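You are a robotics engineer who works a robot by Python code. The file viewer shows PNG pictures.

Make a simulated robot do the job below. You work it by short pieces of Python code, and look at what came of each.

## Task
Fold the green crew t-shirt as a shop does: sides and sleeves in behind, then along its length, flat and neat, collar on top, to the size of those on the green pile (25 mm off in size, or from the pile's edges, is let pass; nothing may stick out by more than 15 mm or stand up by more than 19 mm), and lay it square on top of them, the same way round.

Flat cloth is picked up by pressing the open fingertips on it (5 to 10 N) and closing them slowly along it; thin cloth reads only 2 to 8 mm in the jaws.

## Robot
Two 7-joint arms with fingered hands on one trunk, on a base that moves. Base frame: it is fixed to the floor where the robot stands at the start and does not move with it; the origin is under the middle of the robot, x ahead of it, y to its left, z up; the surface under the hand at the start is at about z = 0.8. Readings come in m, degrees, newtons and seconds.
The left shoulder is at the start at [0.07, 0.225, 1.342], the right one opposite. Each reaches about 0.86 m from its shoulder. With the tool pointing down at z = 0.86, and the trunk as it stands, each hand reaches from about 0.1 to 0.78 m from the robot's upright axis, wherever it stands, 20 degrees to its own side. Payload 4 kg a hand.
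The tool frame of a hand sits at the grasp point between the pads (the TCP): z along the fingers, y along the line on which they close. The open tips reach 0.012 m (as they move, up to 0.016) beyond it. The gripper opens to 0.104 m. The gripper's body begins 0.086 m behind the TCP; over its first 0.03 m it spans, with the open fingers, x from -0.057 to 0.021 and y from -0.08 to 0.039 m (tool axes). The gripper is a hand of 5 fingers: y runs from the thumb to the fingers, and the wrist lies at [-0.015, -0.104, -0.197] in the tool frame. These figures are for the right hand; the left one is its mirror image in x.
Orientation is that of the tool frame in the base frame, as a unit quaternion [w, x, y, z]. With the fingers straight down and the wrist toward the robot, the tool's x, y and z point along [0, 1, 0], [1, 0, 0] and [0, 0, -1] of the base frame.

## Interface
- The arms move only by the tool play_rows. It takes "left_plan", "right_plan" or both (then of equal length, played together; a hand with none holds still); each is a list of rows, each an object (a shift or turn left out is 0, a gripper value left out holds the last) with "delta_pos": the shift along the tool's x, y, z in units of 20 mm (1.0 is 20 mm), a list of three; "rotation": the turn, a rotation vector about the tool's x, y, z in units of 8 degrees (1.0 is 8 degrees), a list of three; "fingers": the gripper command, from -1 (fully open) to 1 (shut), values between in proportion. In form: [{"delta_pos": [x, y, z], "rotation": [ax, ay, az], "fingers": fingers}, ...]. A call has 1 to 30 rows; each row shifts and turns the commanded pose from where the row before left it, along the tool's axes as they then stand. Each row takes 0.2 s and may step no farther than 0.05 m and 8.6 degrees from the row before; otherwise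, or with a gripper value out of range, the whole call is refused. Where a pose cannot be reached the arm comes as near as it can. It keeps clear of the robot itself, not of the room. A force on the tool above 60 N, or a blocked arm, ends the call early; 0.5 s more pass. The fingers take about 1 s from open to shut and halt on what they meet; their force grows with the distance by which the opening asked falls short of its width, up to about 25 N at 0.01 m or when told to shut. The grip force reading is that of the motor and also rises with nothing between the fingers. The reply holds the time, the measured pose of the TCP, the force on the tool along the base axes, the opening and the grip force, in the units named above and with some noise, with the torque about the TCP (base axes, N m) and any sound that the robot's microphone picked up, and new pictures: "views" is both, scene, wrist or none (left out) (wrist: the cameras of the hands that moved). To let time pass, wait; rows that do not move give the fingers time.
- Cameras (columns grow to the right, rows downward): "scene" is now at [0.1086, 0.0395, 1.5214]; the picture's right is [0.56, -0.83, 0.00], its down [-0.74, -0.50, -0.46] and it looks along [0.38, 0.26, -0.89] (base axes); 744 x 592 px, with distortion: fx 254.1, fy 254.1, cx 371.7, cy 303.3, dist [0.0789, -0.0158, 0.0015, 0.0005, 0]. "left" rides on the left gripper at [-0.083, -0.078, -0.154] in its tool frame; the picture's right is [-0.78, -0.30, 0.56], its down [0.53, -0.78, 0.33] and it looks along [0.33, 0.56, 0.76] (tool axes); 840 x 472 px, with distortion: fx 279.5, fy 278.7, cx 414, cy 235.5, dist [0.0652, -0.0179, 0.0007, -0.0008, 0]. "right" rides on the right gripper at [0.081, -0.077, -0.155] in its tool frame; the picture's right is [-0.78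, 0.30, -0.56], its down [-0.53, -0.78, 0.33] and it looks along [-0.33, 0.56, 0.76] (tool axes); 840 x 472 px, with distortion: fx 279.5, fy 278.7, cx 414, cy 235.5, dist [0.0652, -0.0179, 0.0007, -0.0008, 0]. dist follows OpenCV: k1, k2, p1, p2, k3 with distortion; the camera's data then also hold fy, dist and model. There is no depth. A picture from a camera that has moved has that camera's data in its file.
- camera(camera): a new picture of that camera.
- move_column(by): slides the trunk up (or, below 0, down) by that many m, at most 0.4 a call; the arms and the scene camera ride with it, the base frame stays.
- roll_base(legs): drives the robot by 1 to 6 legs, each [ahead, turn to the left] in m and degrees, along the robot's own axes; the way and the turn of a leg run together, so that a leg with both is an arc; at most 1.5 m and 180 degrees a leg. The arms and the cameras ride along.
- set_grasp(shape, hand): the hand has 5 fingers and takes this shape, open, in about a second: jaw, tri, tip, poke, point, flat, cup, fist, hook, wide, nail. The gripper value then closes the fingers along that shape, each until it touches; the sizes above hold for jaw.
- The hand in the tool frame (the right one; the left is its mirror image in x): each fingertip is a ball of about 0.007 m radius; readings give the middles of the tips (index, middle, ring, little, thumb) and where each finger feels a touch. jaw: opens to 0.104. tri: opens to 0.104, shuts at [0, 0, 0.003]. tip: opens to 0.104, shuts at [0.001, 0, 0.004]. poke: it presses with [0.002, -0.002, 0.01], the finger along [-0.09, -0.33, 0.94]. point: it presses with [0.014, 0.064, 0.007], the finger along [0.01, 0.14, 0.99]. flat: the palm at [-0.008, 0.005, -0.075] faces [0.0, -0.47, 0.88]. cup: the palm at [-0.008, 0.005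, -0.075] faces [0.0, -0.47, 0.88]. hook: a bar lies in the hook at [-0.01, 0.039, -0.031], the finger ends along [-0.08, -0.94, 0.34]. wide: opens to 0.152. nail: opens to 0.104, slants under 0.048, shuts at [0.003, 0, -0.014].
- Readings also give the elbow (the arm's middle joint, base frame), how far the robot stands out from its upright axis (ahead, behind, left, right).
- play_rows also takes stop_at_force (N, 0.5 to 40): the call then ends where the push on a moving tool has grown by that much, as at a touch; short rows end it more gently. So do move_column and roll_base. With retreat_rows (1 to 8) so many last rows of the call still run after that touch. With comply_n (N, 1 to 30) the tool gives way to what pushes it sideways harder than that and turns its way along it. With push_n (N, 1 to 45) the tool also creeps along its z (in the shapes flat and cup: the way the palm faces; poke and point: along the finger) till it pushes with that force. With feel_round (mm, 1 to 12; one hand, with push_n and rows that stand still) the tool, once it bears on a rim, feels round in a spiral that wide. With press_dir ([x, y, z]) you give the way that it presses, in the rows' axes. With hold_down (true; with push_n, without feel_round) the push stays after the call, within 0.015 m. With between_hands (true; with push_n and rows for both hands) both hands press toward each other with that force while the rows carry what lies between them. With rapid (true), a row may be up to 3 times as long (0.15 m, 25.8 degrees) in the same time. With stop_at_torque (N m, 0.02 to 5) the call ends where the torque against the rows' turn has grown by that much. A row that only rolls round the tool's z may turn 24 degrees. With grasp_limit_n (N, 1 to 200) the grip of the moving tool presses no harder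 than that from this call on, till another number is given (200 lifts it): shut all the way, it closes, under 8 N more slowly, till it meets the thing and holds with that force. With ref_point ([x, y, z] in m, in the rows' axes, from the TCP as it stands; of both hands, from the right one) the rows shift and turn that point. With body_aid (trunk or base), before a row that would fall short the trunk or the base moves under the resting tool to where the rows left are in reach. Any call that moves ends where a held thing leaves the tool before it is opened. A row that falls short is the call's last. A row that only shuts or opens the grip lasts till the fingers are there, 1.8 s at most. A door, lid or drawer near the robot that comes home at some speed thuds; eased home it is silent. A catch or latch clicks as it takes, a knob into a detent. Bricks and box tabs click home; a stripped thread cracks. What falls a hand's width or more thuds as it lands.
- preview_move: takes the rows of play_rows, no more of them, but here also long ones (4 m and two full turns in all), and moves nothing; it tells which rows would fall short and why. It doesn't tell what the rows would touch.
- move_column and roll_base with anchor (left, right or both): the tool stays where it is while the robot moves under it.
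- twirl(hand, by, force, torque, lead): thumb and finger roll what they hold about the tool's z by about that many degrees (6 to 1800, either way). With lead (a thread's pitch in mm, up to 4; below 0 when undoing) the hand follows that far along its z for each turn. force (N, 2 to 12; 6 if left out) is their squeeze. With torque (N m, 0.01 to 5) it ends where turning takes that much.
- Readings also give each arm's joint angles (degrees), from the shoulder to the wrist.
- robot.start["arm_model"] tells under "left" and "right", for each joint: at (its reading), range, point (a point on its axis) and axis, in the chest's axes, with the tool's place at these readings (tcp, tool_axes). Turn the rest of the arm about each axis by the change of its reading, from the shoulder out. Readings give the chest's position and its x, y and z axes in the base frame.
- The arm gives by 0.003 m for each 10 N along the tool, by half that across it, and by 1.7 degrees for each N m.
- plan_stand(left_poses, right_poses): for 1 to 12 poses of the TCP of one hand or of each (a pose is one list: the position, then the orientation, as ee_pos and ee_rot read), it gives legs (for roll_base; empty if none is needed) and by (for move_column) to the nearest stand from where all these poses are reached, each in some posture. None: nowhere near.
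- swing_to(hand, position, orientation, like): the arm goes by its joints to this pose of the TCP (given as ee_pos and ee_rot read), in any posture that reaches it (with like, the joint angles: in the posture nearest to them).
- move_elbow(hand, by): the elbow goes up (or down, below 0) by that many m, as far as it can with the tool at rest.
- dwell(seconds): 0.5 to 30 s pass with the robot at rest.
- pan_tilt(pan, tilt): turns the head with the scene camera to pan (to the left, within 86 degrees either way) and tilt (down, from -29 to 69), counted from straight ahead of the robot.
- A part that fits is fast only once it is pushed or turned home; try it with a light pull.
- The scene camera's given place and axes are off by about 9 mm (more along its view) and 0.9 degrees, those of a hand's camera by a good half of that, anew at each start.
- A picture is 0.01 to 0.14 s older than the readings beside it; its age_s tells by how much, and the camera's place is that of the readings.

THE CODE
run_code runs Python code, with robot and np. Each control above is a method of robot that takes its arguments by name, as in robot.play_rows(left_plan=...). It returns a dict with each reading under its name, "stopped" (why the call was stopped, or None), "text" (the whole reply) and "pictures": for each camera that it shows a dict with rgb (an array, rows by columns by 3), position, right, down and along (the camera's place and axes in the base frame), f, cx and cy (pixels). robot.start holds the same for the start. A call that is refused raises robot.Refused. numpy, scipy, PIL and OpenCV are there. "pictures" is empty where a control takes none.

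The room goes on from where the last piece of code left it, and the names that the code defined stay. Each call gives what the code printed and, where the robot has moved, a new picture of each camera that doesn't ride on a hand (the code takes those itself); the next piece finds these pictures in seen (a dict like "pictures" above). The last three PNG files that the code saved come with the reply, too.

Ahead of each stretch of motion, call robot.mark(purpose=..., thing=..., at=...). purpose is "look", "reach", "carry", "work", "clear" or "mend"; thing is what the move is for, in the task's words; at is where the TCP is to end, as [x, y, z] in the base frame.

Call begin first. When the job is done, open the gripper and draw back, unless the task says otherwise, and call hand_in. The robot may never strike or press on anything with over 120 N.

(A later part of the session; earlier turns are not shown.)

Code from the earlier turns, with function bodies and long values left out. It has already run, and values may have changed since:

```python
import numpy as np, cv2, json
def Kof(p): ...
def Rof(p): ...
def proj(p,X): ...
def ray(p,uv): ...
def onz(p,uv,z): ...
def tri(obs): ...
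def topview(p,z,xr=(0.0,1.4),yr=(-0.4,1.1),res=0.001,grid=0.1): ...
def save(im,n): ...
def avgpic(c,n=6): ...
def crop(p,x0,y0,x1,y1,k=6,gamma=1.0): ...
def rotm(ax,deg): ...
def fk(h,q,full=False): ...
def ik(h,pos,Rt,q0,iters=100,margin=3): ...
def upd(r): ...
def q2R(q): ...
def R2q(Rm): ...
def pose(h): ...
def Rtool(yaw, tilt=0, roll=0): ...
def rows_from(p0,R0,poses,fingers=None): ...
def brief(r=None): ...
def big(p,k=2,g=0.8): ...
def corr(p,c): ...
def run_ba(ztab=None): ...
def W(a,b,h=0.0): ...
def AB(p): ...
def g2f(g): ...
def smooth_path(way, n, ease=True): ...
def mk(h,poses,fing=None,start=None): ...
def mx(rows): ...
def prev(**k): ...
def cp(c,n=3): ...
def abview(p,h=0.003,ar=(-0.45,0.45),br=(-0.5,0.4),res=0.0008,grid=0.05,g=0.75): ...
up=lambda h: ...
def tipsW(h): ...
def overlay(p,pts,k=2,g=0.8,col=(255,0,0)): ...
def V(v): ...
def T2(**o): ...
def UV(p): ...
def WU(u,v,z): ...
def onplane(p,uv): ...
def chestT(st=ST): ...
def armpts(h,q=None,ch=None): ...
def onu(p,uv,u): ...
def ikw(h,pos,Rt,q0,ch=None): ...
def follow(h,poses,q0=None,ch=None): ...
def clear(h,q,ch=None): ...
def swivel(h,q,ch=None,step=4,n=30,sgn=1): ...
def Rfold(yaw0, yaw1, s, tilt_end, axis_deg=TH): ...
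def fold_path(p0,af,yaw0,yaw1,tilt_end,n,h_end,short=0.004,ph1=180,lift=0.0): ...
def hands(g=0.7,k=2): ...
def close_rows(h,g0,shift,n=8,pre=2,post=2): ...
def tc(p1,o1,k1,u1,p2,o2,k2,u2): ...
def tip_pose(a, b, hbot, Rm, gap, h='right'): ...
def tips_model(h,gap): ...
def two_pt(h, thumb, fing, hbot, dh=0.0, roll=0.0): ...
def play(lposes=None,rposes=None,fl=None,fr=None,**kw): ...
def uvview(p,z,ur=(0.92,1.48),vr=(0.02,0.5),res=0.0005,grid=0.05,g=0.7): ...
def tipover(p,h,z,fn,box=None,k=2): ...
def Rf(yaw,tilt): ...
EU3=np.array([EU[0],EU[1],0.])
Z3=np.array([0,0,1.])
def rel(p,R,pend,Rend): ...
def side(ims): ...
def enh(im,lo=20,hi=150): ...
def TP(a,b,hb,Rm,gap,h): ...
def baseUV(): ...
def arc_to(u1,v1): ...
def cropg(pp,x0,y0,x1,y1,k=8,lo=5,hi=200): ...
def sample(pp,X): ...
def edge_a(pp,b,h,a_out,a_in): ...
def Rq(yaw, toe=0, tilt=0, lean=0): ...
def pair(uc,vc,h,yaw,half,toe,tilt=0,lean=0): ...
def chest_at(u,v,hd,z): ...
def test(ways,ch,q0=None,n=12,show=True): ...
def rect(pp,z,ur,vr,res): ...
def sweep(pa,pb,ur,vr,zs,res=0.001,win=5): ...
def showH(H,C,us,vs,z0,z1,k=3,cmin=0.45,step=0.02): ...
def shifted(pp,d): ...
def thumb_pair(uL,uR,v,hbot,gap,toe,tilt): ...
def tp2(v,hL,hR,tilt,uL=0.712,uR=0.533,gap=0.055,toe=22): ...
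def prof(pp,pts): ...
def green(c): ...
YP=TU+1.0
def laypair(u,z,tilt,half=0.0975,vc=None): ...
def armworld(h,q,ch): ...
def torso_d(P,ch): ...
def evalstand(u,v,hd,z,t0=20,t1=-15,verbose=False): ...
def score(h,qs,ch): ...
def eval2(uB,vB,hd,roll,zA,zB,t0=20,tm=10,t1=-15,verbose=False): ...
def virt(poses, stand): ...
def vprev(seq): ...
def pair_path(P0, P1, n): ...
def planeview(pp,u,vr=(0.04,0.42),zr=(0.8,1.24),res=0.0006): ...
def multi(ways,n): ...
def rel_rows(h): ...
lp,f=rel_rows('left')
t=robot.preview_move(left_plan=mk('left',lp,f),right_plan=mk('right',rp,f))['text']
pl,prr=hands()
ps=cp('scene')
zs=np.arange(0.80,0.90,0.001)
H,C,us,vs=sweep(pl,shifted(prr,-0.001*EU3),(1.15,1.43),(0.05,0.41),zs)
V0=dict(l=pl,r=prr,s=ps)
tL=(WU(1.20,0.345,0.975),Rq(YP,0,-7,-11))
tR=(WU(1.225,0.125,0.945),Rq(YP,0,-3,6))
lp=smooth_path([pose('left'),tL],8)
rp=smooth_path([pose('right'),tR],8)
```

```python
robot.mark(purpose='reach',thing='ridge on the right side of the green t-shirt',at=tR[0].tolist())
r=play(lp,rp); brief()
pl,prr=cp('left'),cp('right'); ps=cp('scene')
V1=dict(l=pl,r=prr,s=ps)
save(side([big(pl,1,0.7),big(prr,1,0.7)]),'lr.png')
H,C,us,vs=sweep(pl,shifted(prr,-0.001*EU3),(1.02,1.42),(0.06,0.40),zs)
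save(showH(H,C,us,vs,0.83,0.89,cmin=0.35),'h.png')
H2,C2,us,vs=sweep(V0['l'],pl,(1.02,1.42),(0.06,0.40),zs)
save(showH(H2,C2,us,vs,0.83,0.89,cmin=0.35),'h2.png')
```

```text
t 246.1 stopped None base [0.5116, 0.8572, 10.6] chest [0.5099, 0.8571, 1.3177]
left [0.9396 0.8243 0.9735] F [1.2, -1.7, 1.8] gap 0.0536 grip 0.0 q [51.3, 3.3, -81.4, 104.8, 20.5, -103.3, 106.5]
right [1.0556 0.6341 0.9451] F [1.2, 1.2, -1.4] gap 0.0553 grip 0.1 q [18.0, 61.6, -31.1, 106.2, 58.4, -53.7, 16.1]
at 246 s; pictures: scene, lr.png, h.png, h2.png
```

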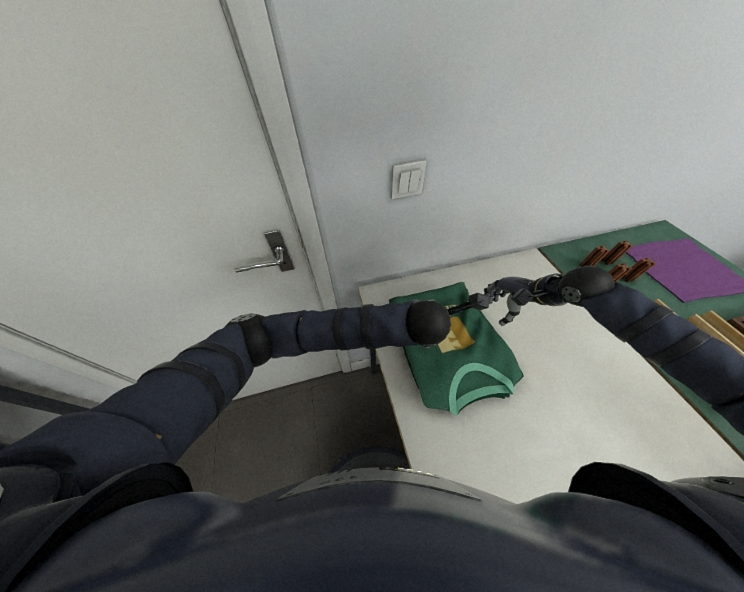

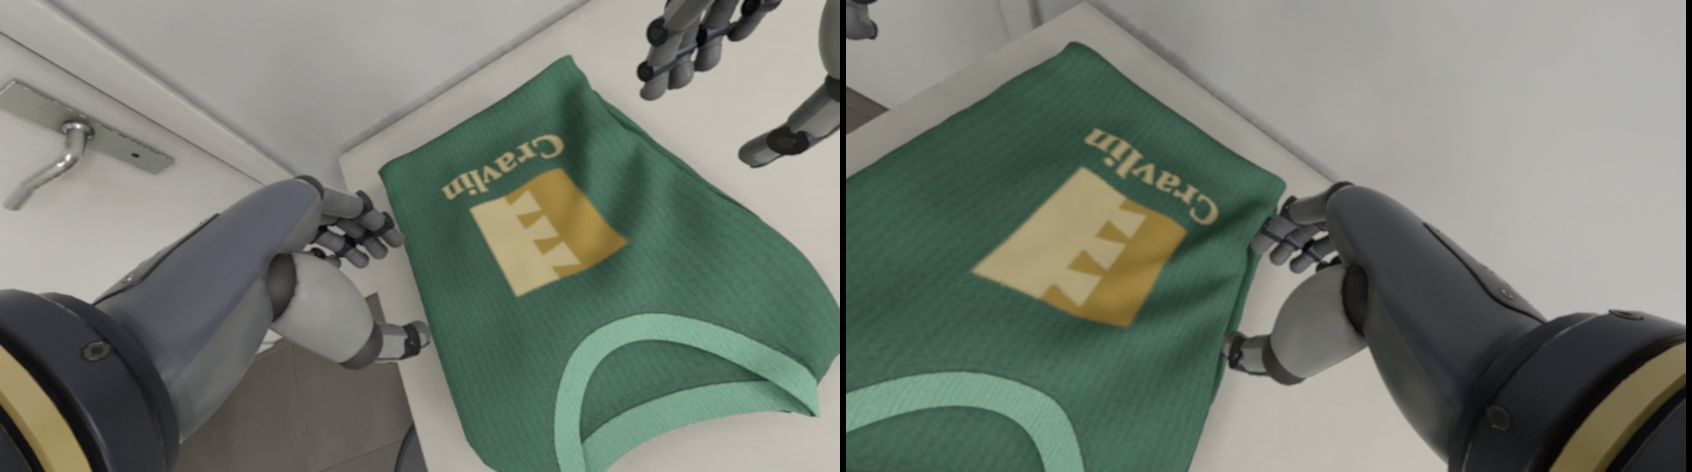

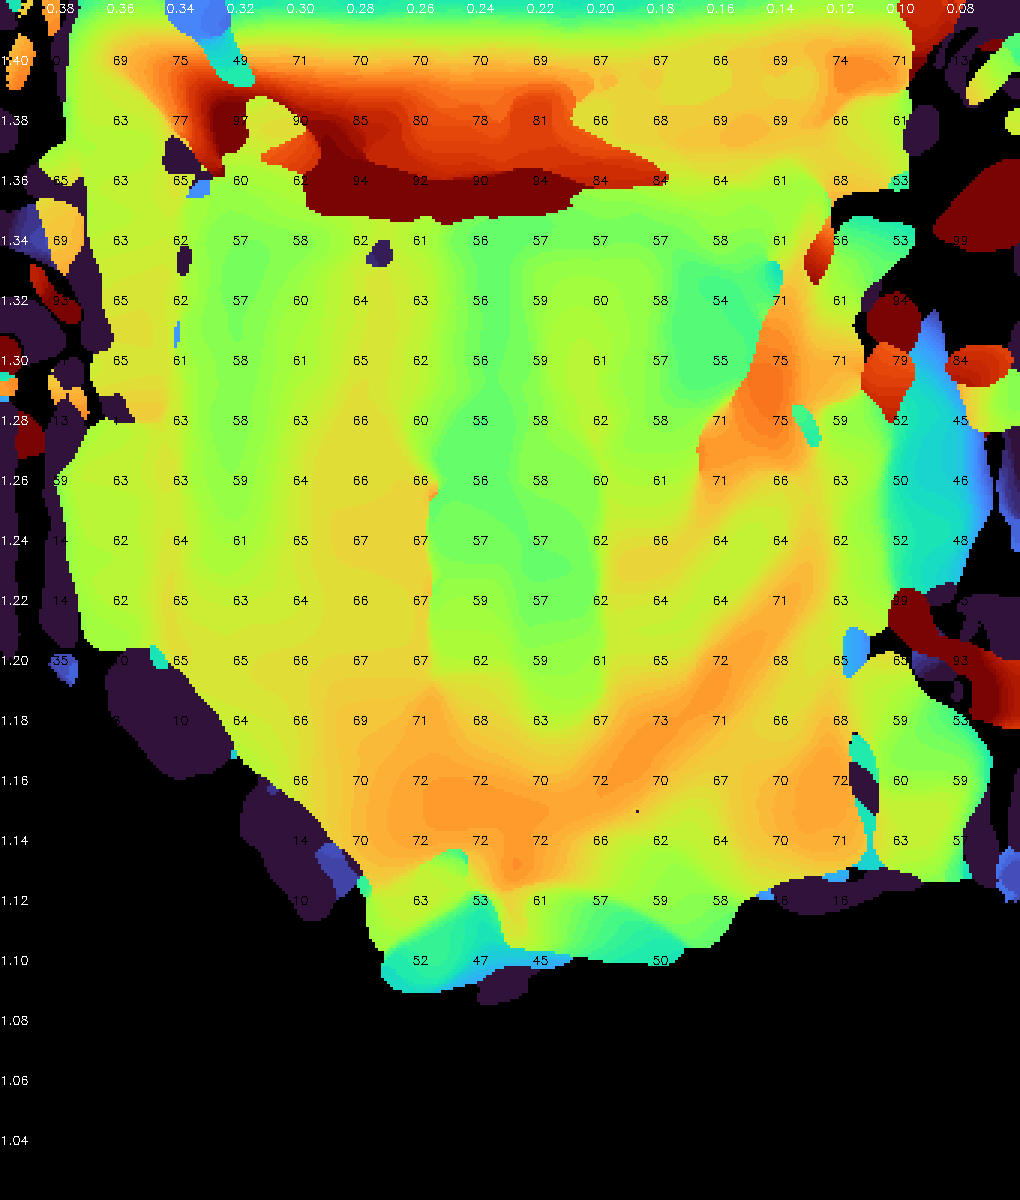

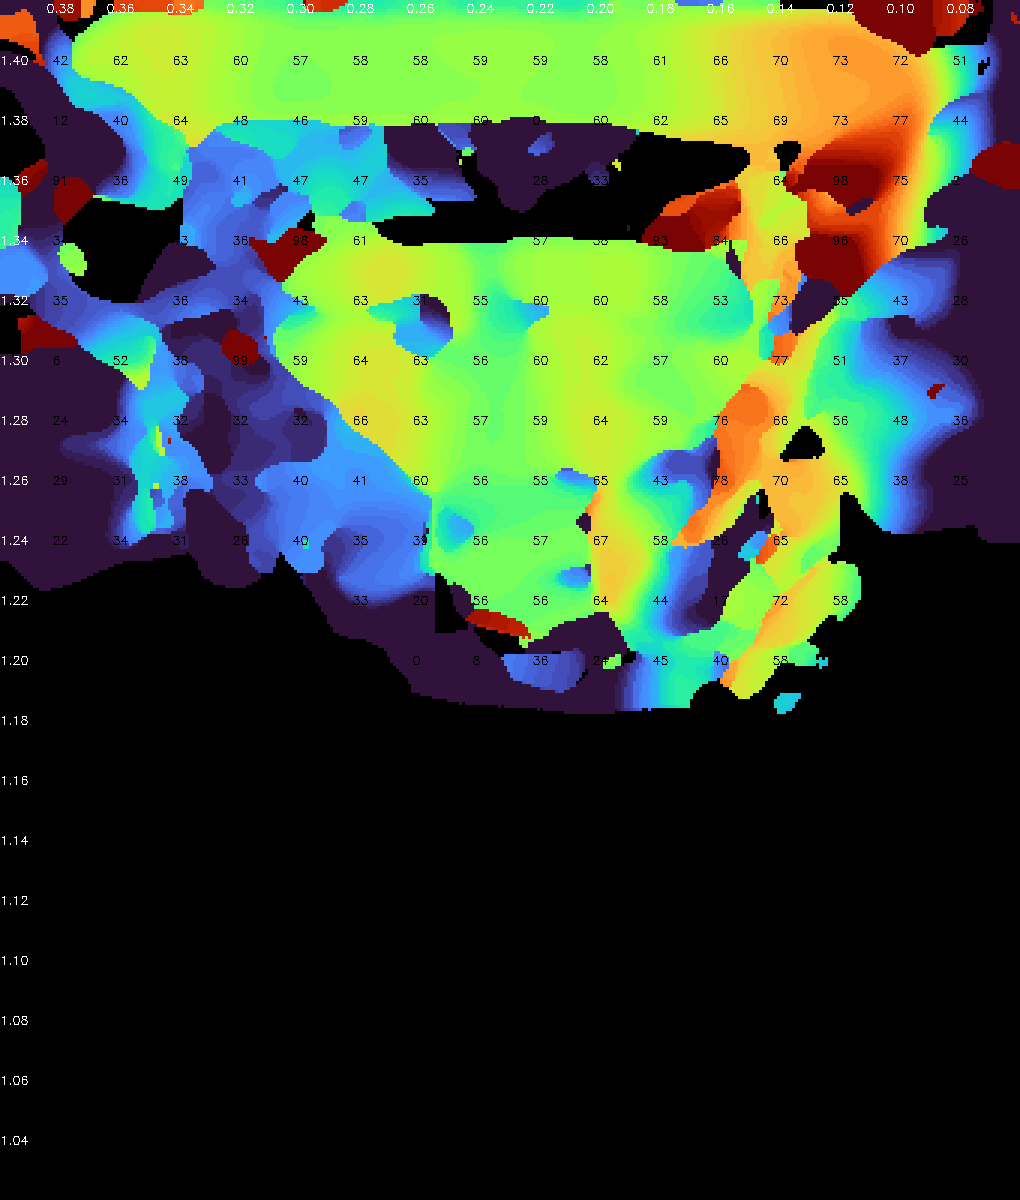

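```python
save(cropg(pl,480,40,840,440,3,20,150),'a.png')
save(cropg(prr,200,120,480,472,3,15,130),'b.png')
save(side([uvview(pl,0.862,(1.0,1.43),(0.05,0.25),0.0005,0.02),uvview(prr,0.862,(1.0,1.43),(0.05,0.25),0.0005,0.02),uvview(V0['s'],0.862,(1.0,1.43),(0.05,0.25),0.0005,0.02)]),'c.png')
```

```text
at 246 s; pictures: a.png, b.png, c.png
```

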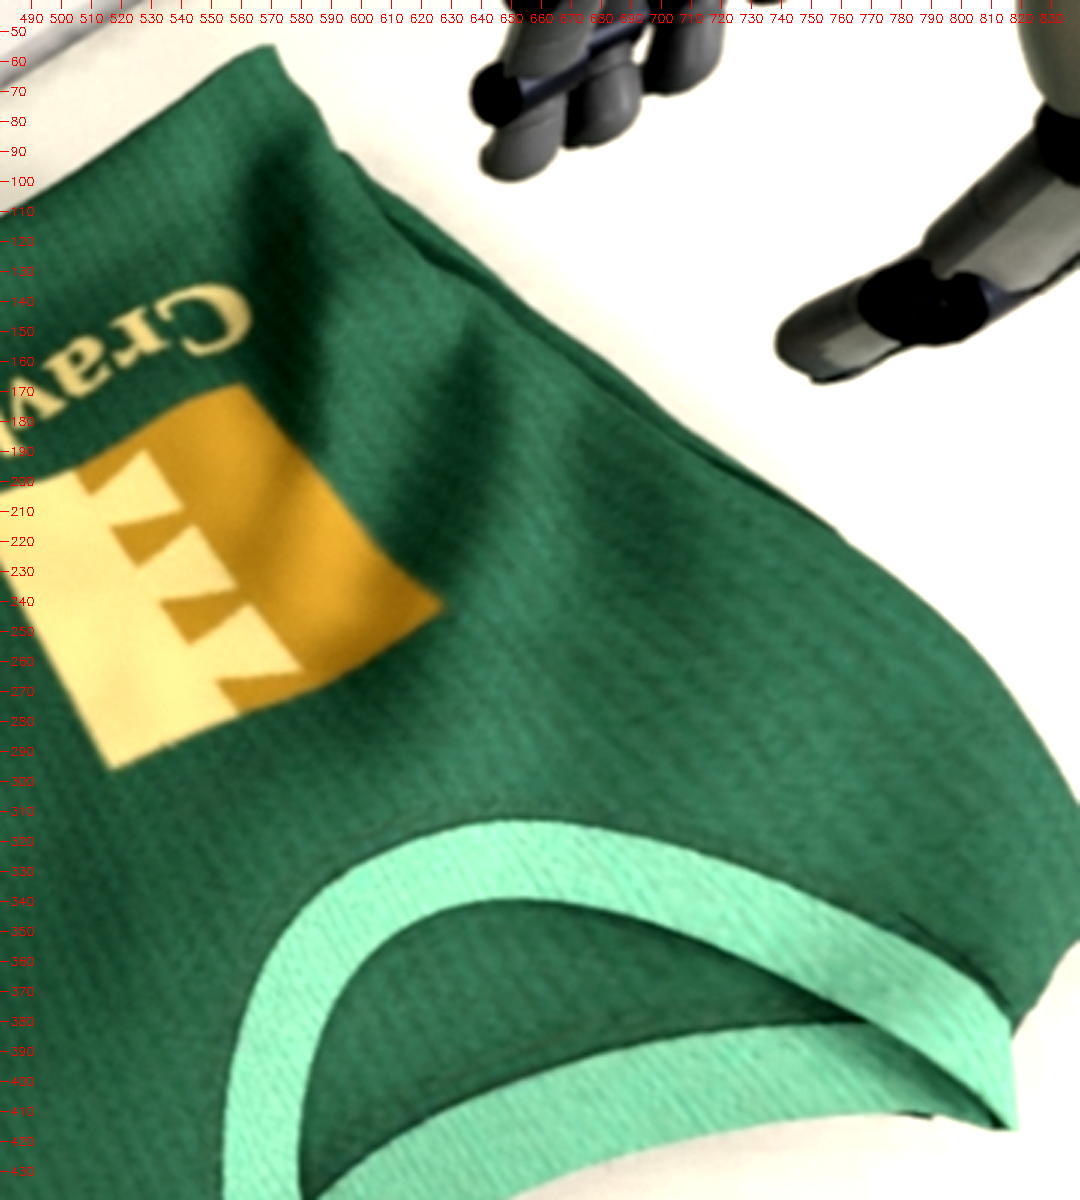

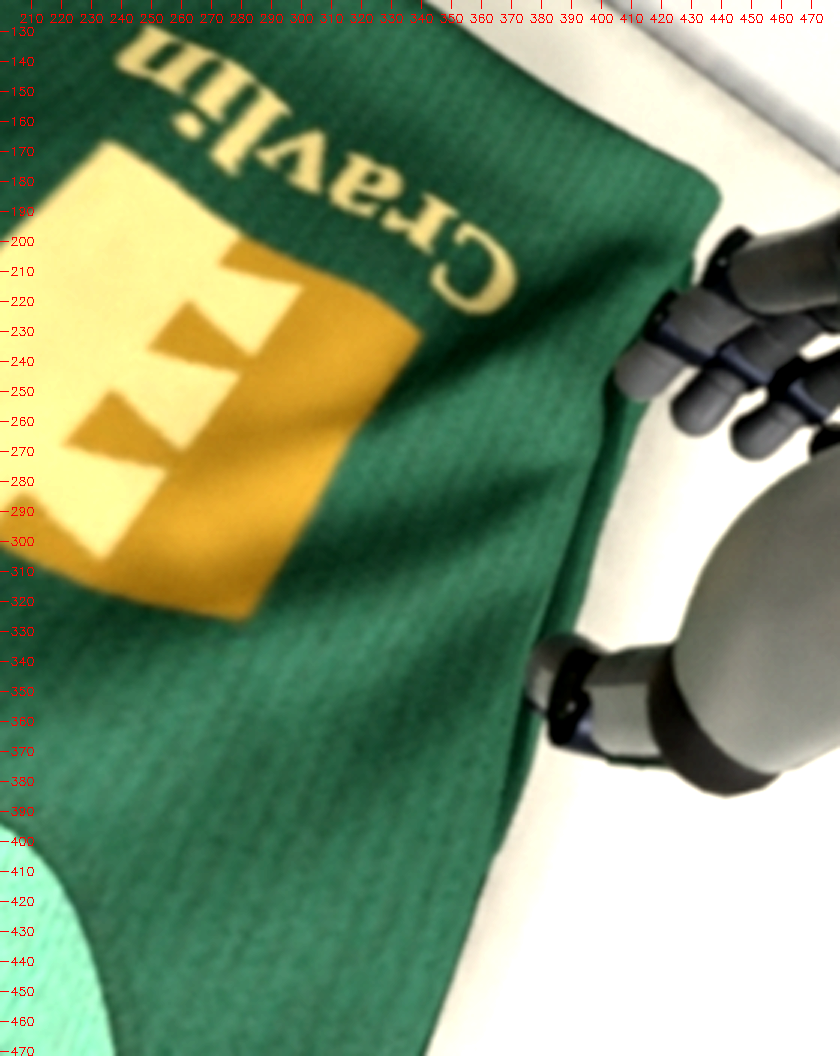

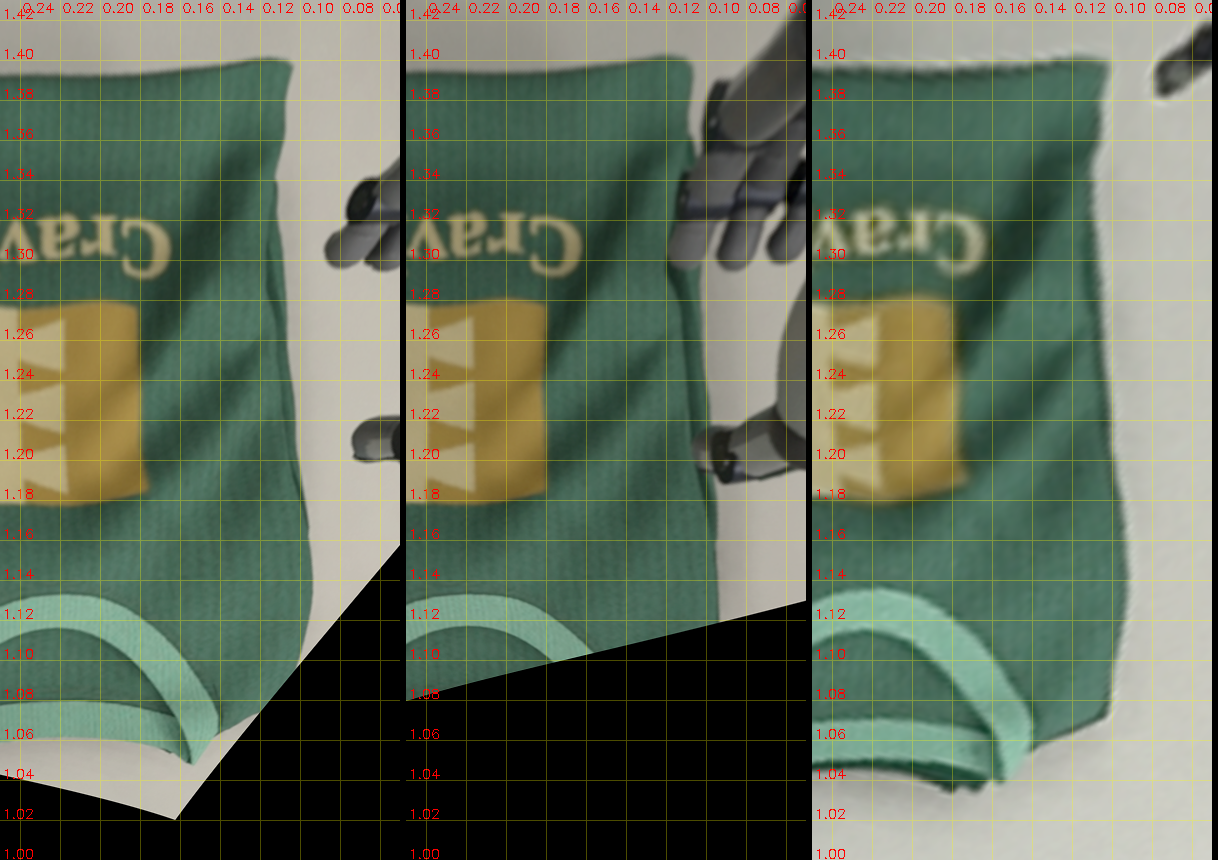

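```python
Rs=Rq(YP,0,-3,2)
a0=(WU(1.254,0.138,0.90),Rs); a1=(WU(1.255,0.138,0.8705),Rs); a2=(WU(1.248,0.122,0.8700),Rs)
rp=smooth_path([pose('right'),a0,a1],7)+smooth_path([a1,a2],5)+[a2,a2]
prev(right_plan=mk('right',rp))
robot.mark(purpose='work',thing='smooth the ridge of the green t-shirt outward',at=a2[0].tolist())
r=play(None,rp); brief(); print(r['text'][:900])
pl,prr=cp('left'),cp('right'); ps=cp('scene')
save(side([big(pl,1,0.7),big(prr,1,0.7)]),'lr.png')
save(cropg(pl,480,40,840,440,3,20,150),'a.png')
save(side([uvview(V1['l'],0.862,(1.0,1.43),(0.05,0.40),0.0006,0.02),uvview(pl,0.862,(1.0,1.43),(0.05,0.40),0.0006,0.02)]),'c.png')
```

```text
{'right_plan': (np.float64(0.015), np.float64(1.2))} every row is in reach
right fingertips at the last pose, as now bent (base frame): [[1.106, 0.663, 0.864], [1.113, 0.648, 0.864], [1.122, 0.633, 0.867], [1.13, 0.62, 0.879], [1.045, 0.626, 0.868]]
t 249.0 stopped None base [0.5116, 0.8572, 10.6] chest [0.5096, 0.857, 1.3177]
left [0.9393 0.8242 0.9735] F [1.3, -1.7, 1.4] gap 0.0536 grip 0.0 q [51.3, 3.3, -81.4, 104.8, 20.5, -103.3, 106.5]
right [1.0771 0.6413 0.8695] F [1.0, 2.5, -1.4] gap 0.0553 grip 0.0 q [18.8, 52.4, -36.3, 95.3, 48.0, -48.7, 12.7]
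time_s: 249.0
left_ee_pos: [0.9393, 0.8242, 0.9735]
left_ee_rot: [0.05, 0.518, 0.847, -0.103]
left_wrist_force: [1.3, -1.7, 1.4]
left_mean force: [1.24, -1.61, 1.37]
left_ft_torque: [0.36, 0.42, 0.03]
left_finger_gap: 0.0536
left_gripper_force: 0.0
left_shape: jaw
left_fingertips: [[-0.0061, 0.0347, 0.0042], [0.0109, 0.0347, 0.0042], [0.0269, 0.0355, 0.0011], [0.043, 0.0384, -0.0127], [0.0002, -0.0359, 0.0033]]
left_joint angles: [51.3, 3.3, -81.4, 104.8, 20.5, -103.3, 106.5]
left_elbow: [0.794, 1.136, 1.113]
right_ee_pos: [1.0771, 0.6413, 0.8695]
right_ee_rot: [-0.027, 0.528, 0.849, -0.013]
right_wrist_force: [1.0, 2.5, -1.4]
right_mean force: [0.89, 2.49, -1.36]
right_ft_torque: [0.05, 0.07, -0.22]
right_finger_gap: 0.0553
right_gripper_force: 0.0
right_shape: jaw
right_fingertips: [[0.0058, 0.035, 0.0041], [-0.011, 0.0358, 0.0035], [-0.0284, 0.0362, 0.0004], [-0.0434, 0.0364, -0.0121]
at 249 s; pictures: scene, lr.png, a.png, c.png
```

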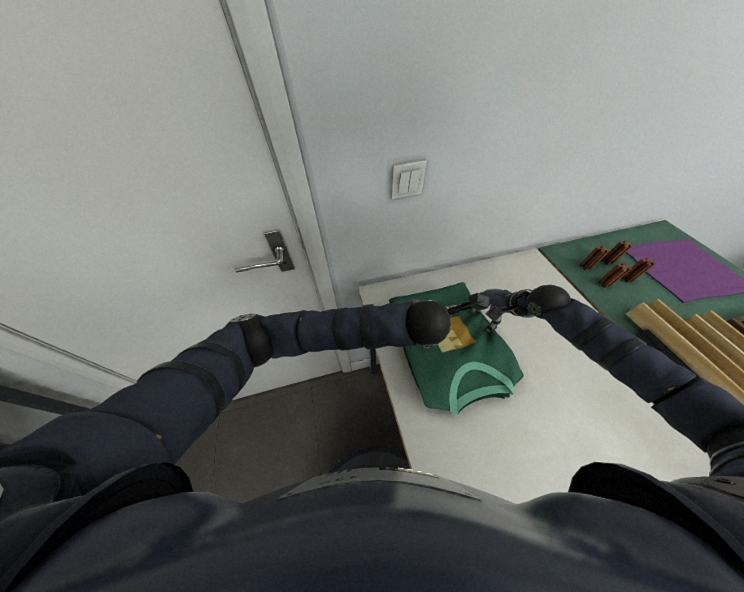

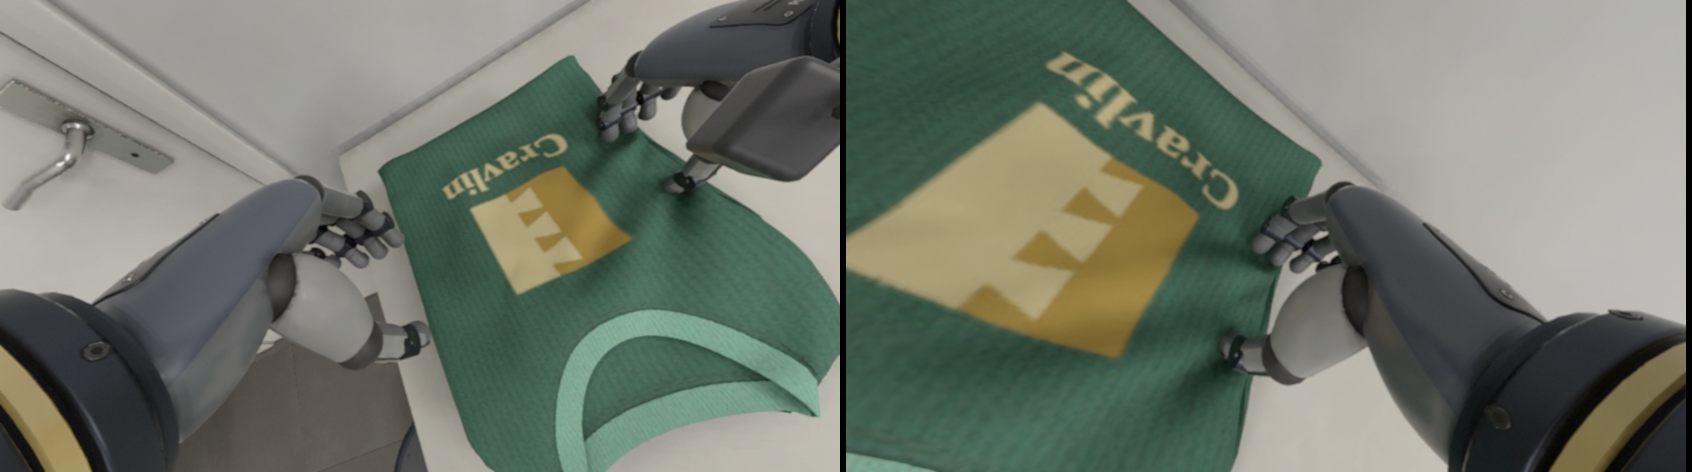

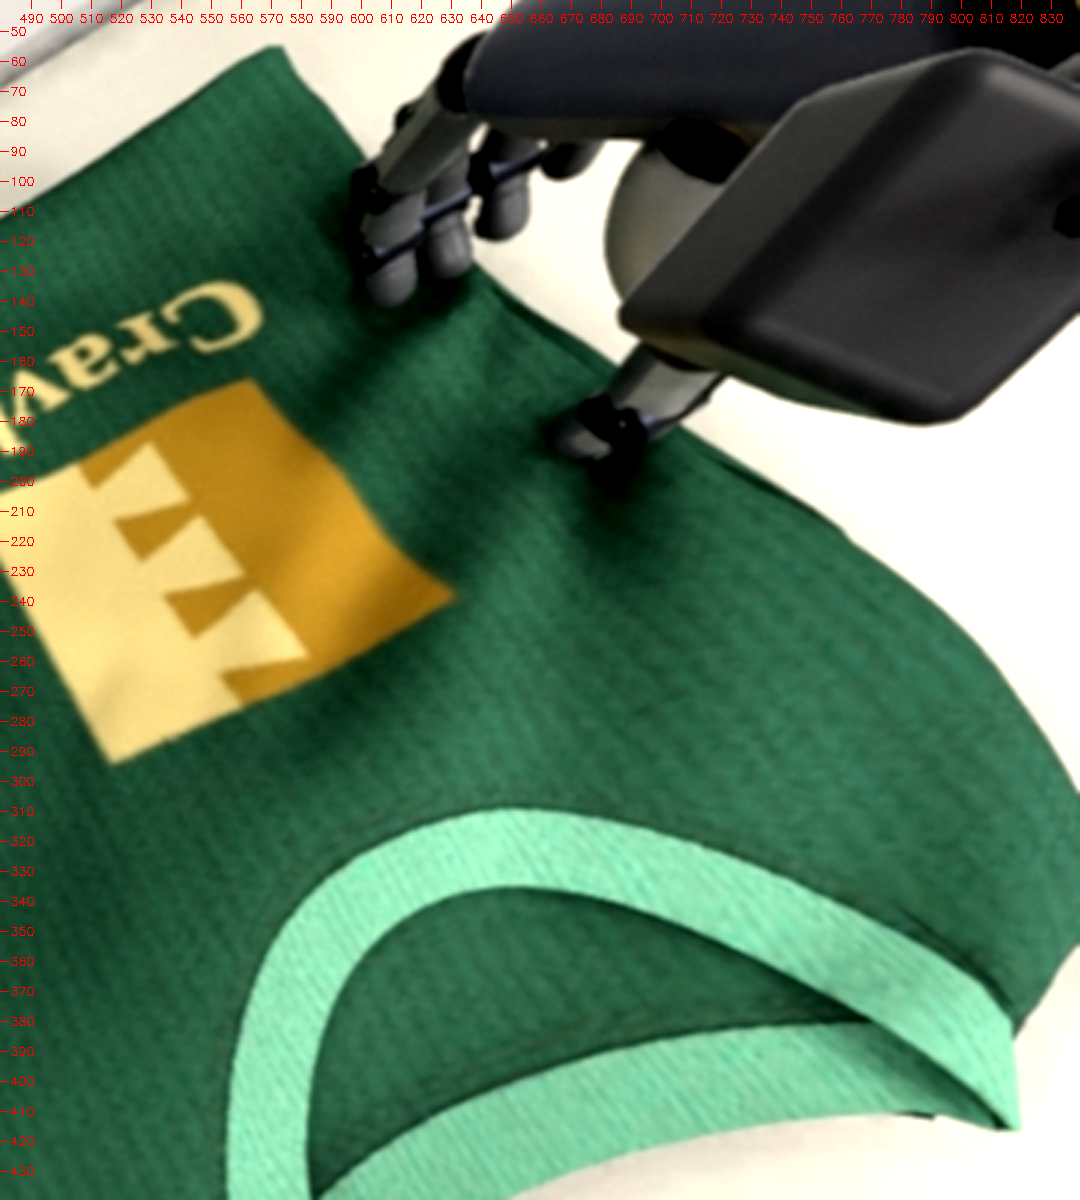

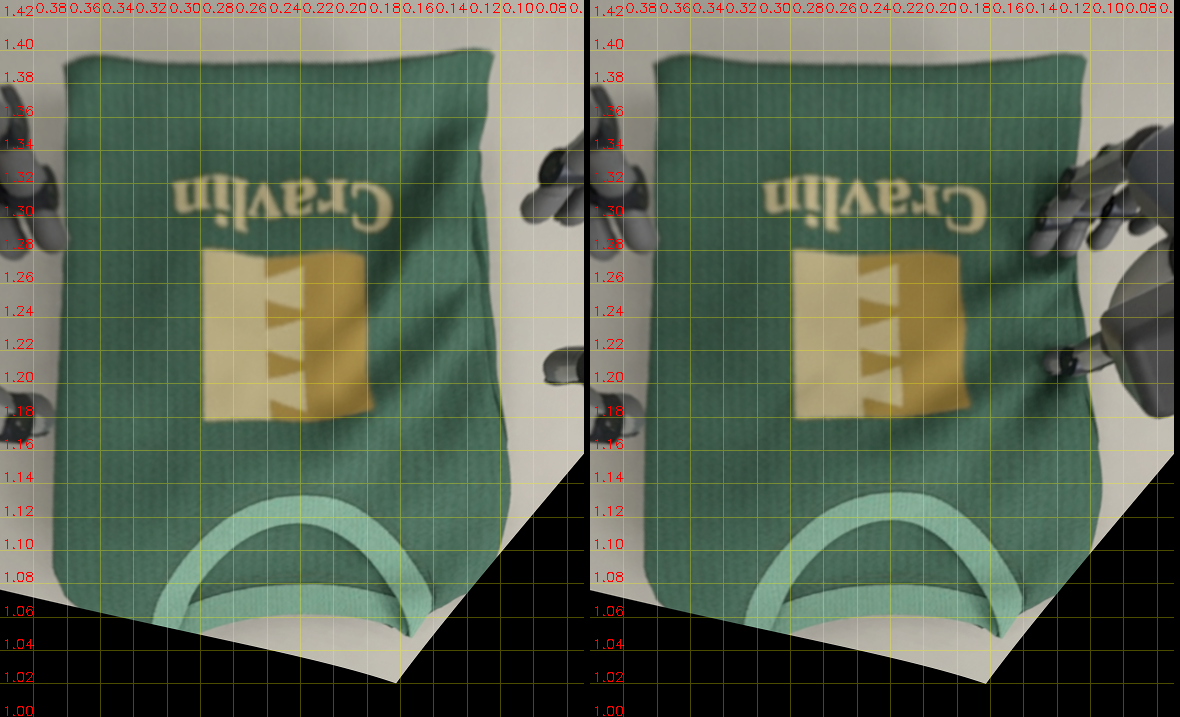

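```python
V2=dict(l=pl,r=prr,s=ps)
H,C,us,vs=sweep(pl,shifted(prr,-0.001*EU3),(1.08,1.42),(0.06,0.40),zs)
save(showH(H,C,us,vs,0.83,0.89,cmin=0.35),'h.png')
save(big(prr,2,0.6),'r.png')
print(r['text'][900:1800])
```

```text
, [0.0002, -0.0355, 0.0022]]
right_joint angles: [18.8, 52.4, -36.3, 95.3, 48.0, -48.7, 12.7]
right_elbow: [0.745, 0.413, 1.123]
right joints allow a turn about the tool's z of: [210.0, -160.0]
trunk travel left (down, up): [-0.813, 0.127]
robot x, y, heading: [0.5116, 0.8572, 10.6]
stands out: [0.59, 0.27, 0.31, 0.56]
chest position: [0.5096, 0.857, 1.3177]
chest axes: [[0.9841, 0.1774, -0.0001], [-0.1774, 0.9841, 0.0001], [0.0001, -0.0001, 1.0]]
head pan, tilt: [0.0, 55.0]
stops so far: 1
at 249 s; pictures: h.png, r.png
```

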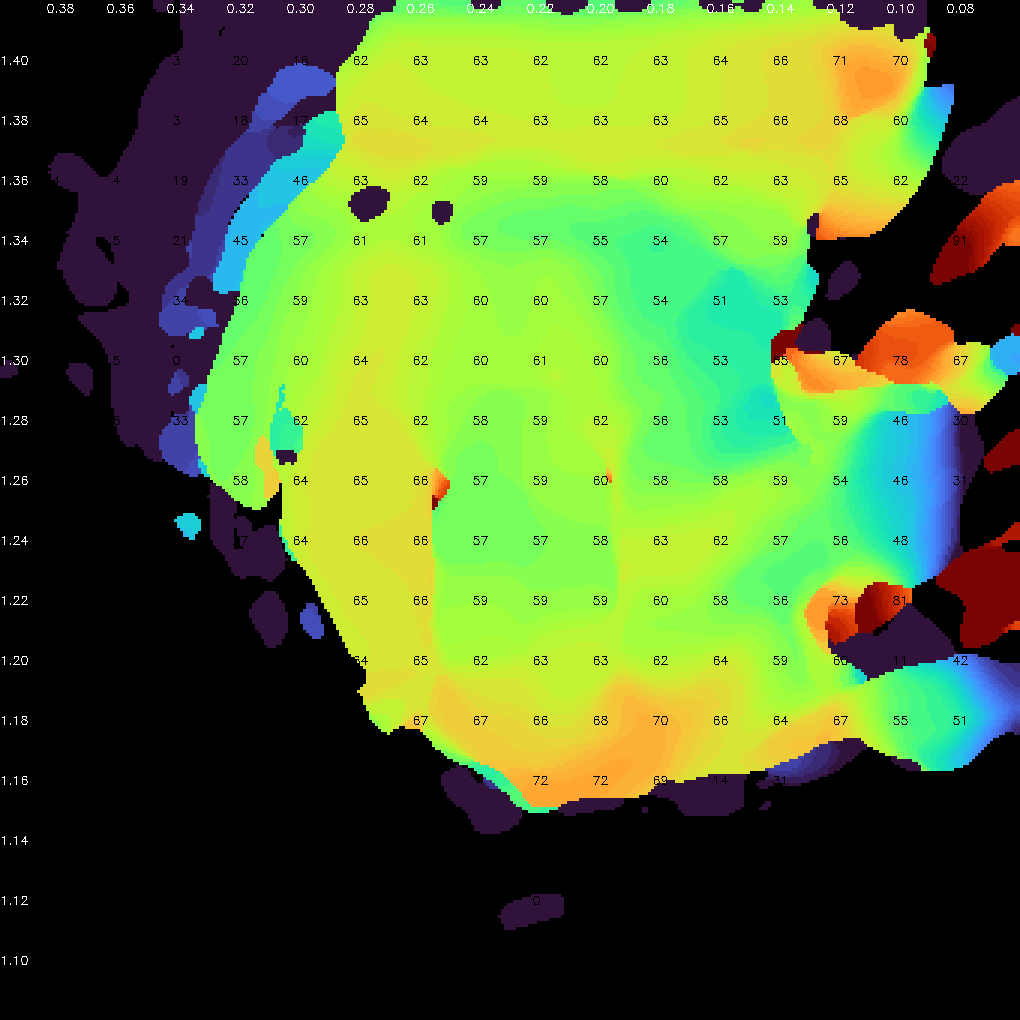

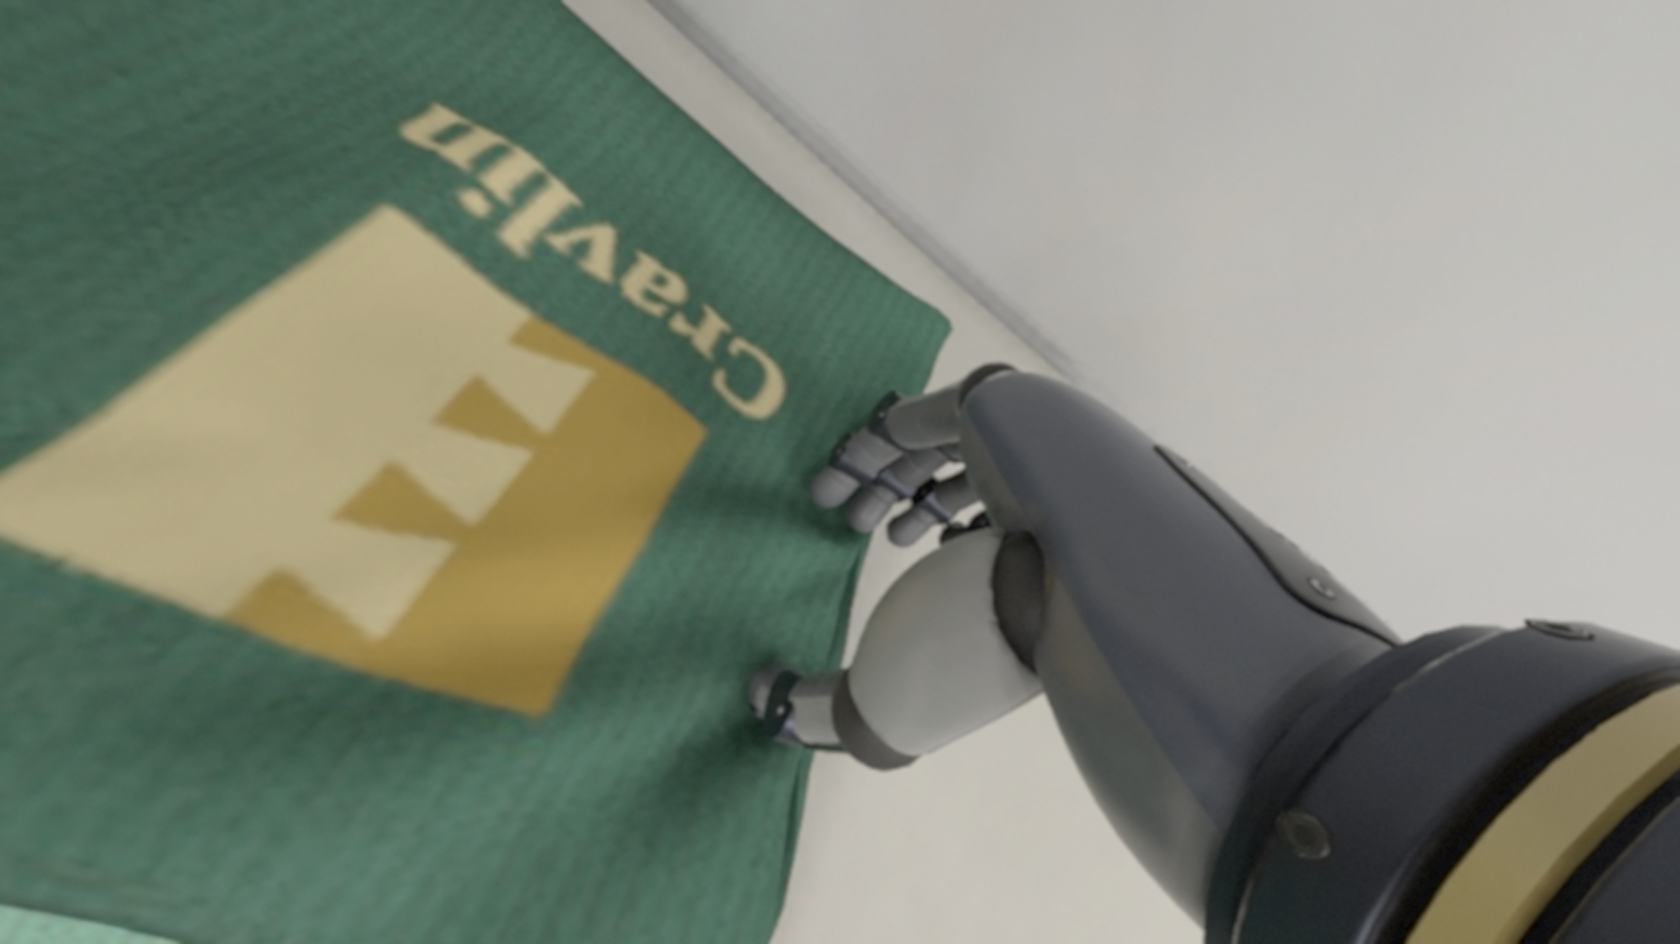

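```python
b0=(WU(1.247,0.120,0.895),Rs); b1=(WU(1.16,0.11,0.975),Rq(YP,0,-8,6))
rp=smooth_path([pose('right'),b0,b1],8)
prev(right_plan=mk('right',rp))
robot.mark(purpose='clear',thing='green t-shirt on the pile',at=b1[0].tolist())
r=play(None,rp); brief()
pl,prr=cp('left'),cp('right'); ps=cp('scene'); V3=dict(l=pl,r=prr,s=ps)
save(side([big(pl,1,0.7),big(prr,1,0.7)]),'lr.png')
H,C,us,vs=sweep(pl,shifted(prr,-0.001*EU3),(1.02,1.42),(0.06,0.40),zs)
save(showH(H,C,us,vs,0.83,0.89,cmin=0.35),'h.png')
save(side([uvview(pl,0.862,(1.0,1.43),(0.05,0.40),0.0006,0.02),uvview(prr,0.862,(1.0,1.43),(0.05,0.40),0.0006,0.02)]),'c.png')
```

```text
{'right_plan': (np.float64(0.023), np.float64(1.2))} every row is in reach
right fingertips at the last pose, as now bent (base frame): [[1.031, 0.615, 0.967], [1.038, 0.6, 0.965], [1.047, 0.585, 0.967], [1.056, 0.571, 0.977], [0.97, 0.578, 0.977]]
t 251.1 stopped None base [0.5116, 0.8572, 10.6] chest [0.5093, 0.8569, 1.3177]
left [0.939  0.8241 0.9736] F [1.7, -1.5, 1.3] gap 0.0536 grip 0.0 q [51.2, 3.3, -81.4, 104.8, 20.5, -103.3, 106.5]
right [1.0022 0.5939 0.9753] F [1.2, 1.2, -1.1] gap 0.0553 grip 0.0 q [10.1, 76.3, -26.9, 115.3, 67.0, -51.9, 19.1]
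at 251 s; pictures: scene, lr.png, h.png, c.png
```

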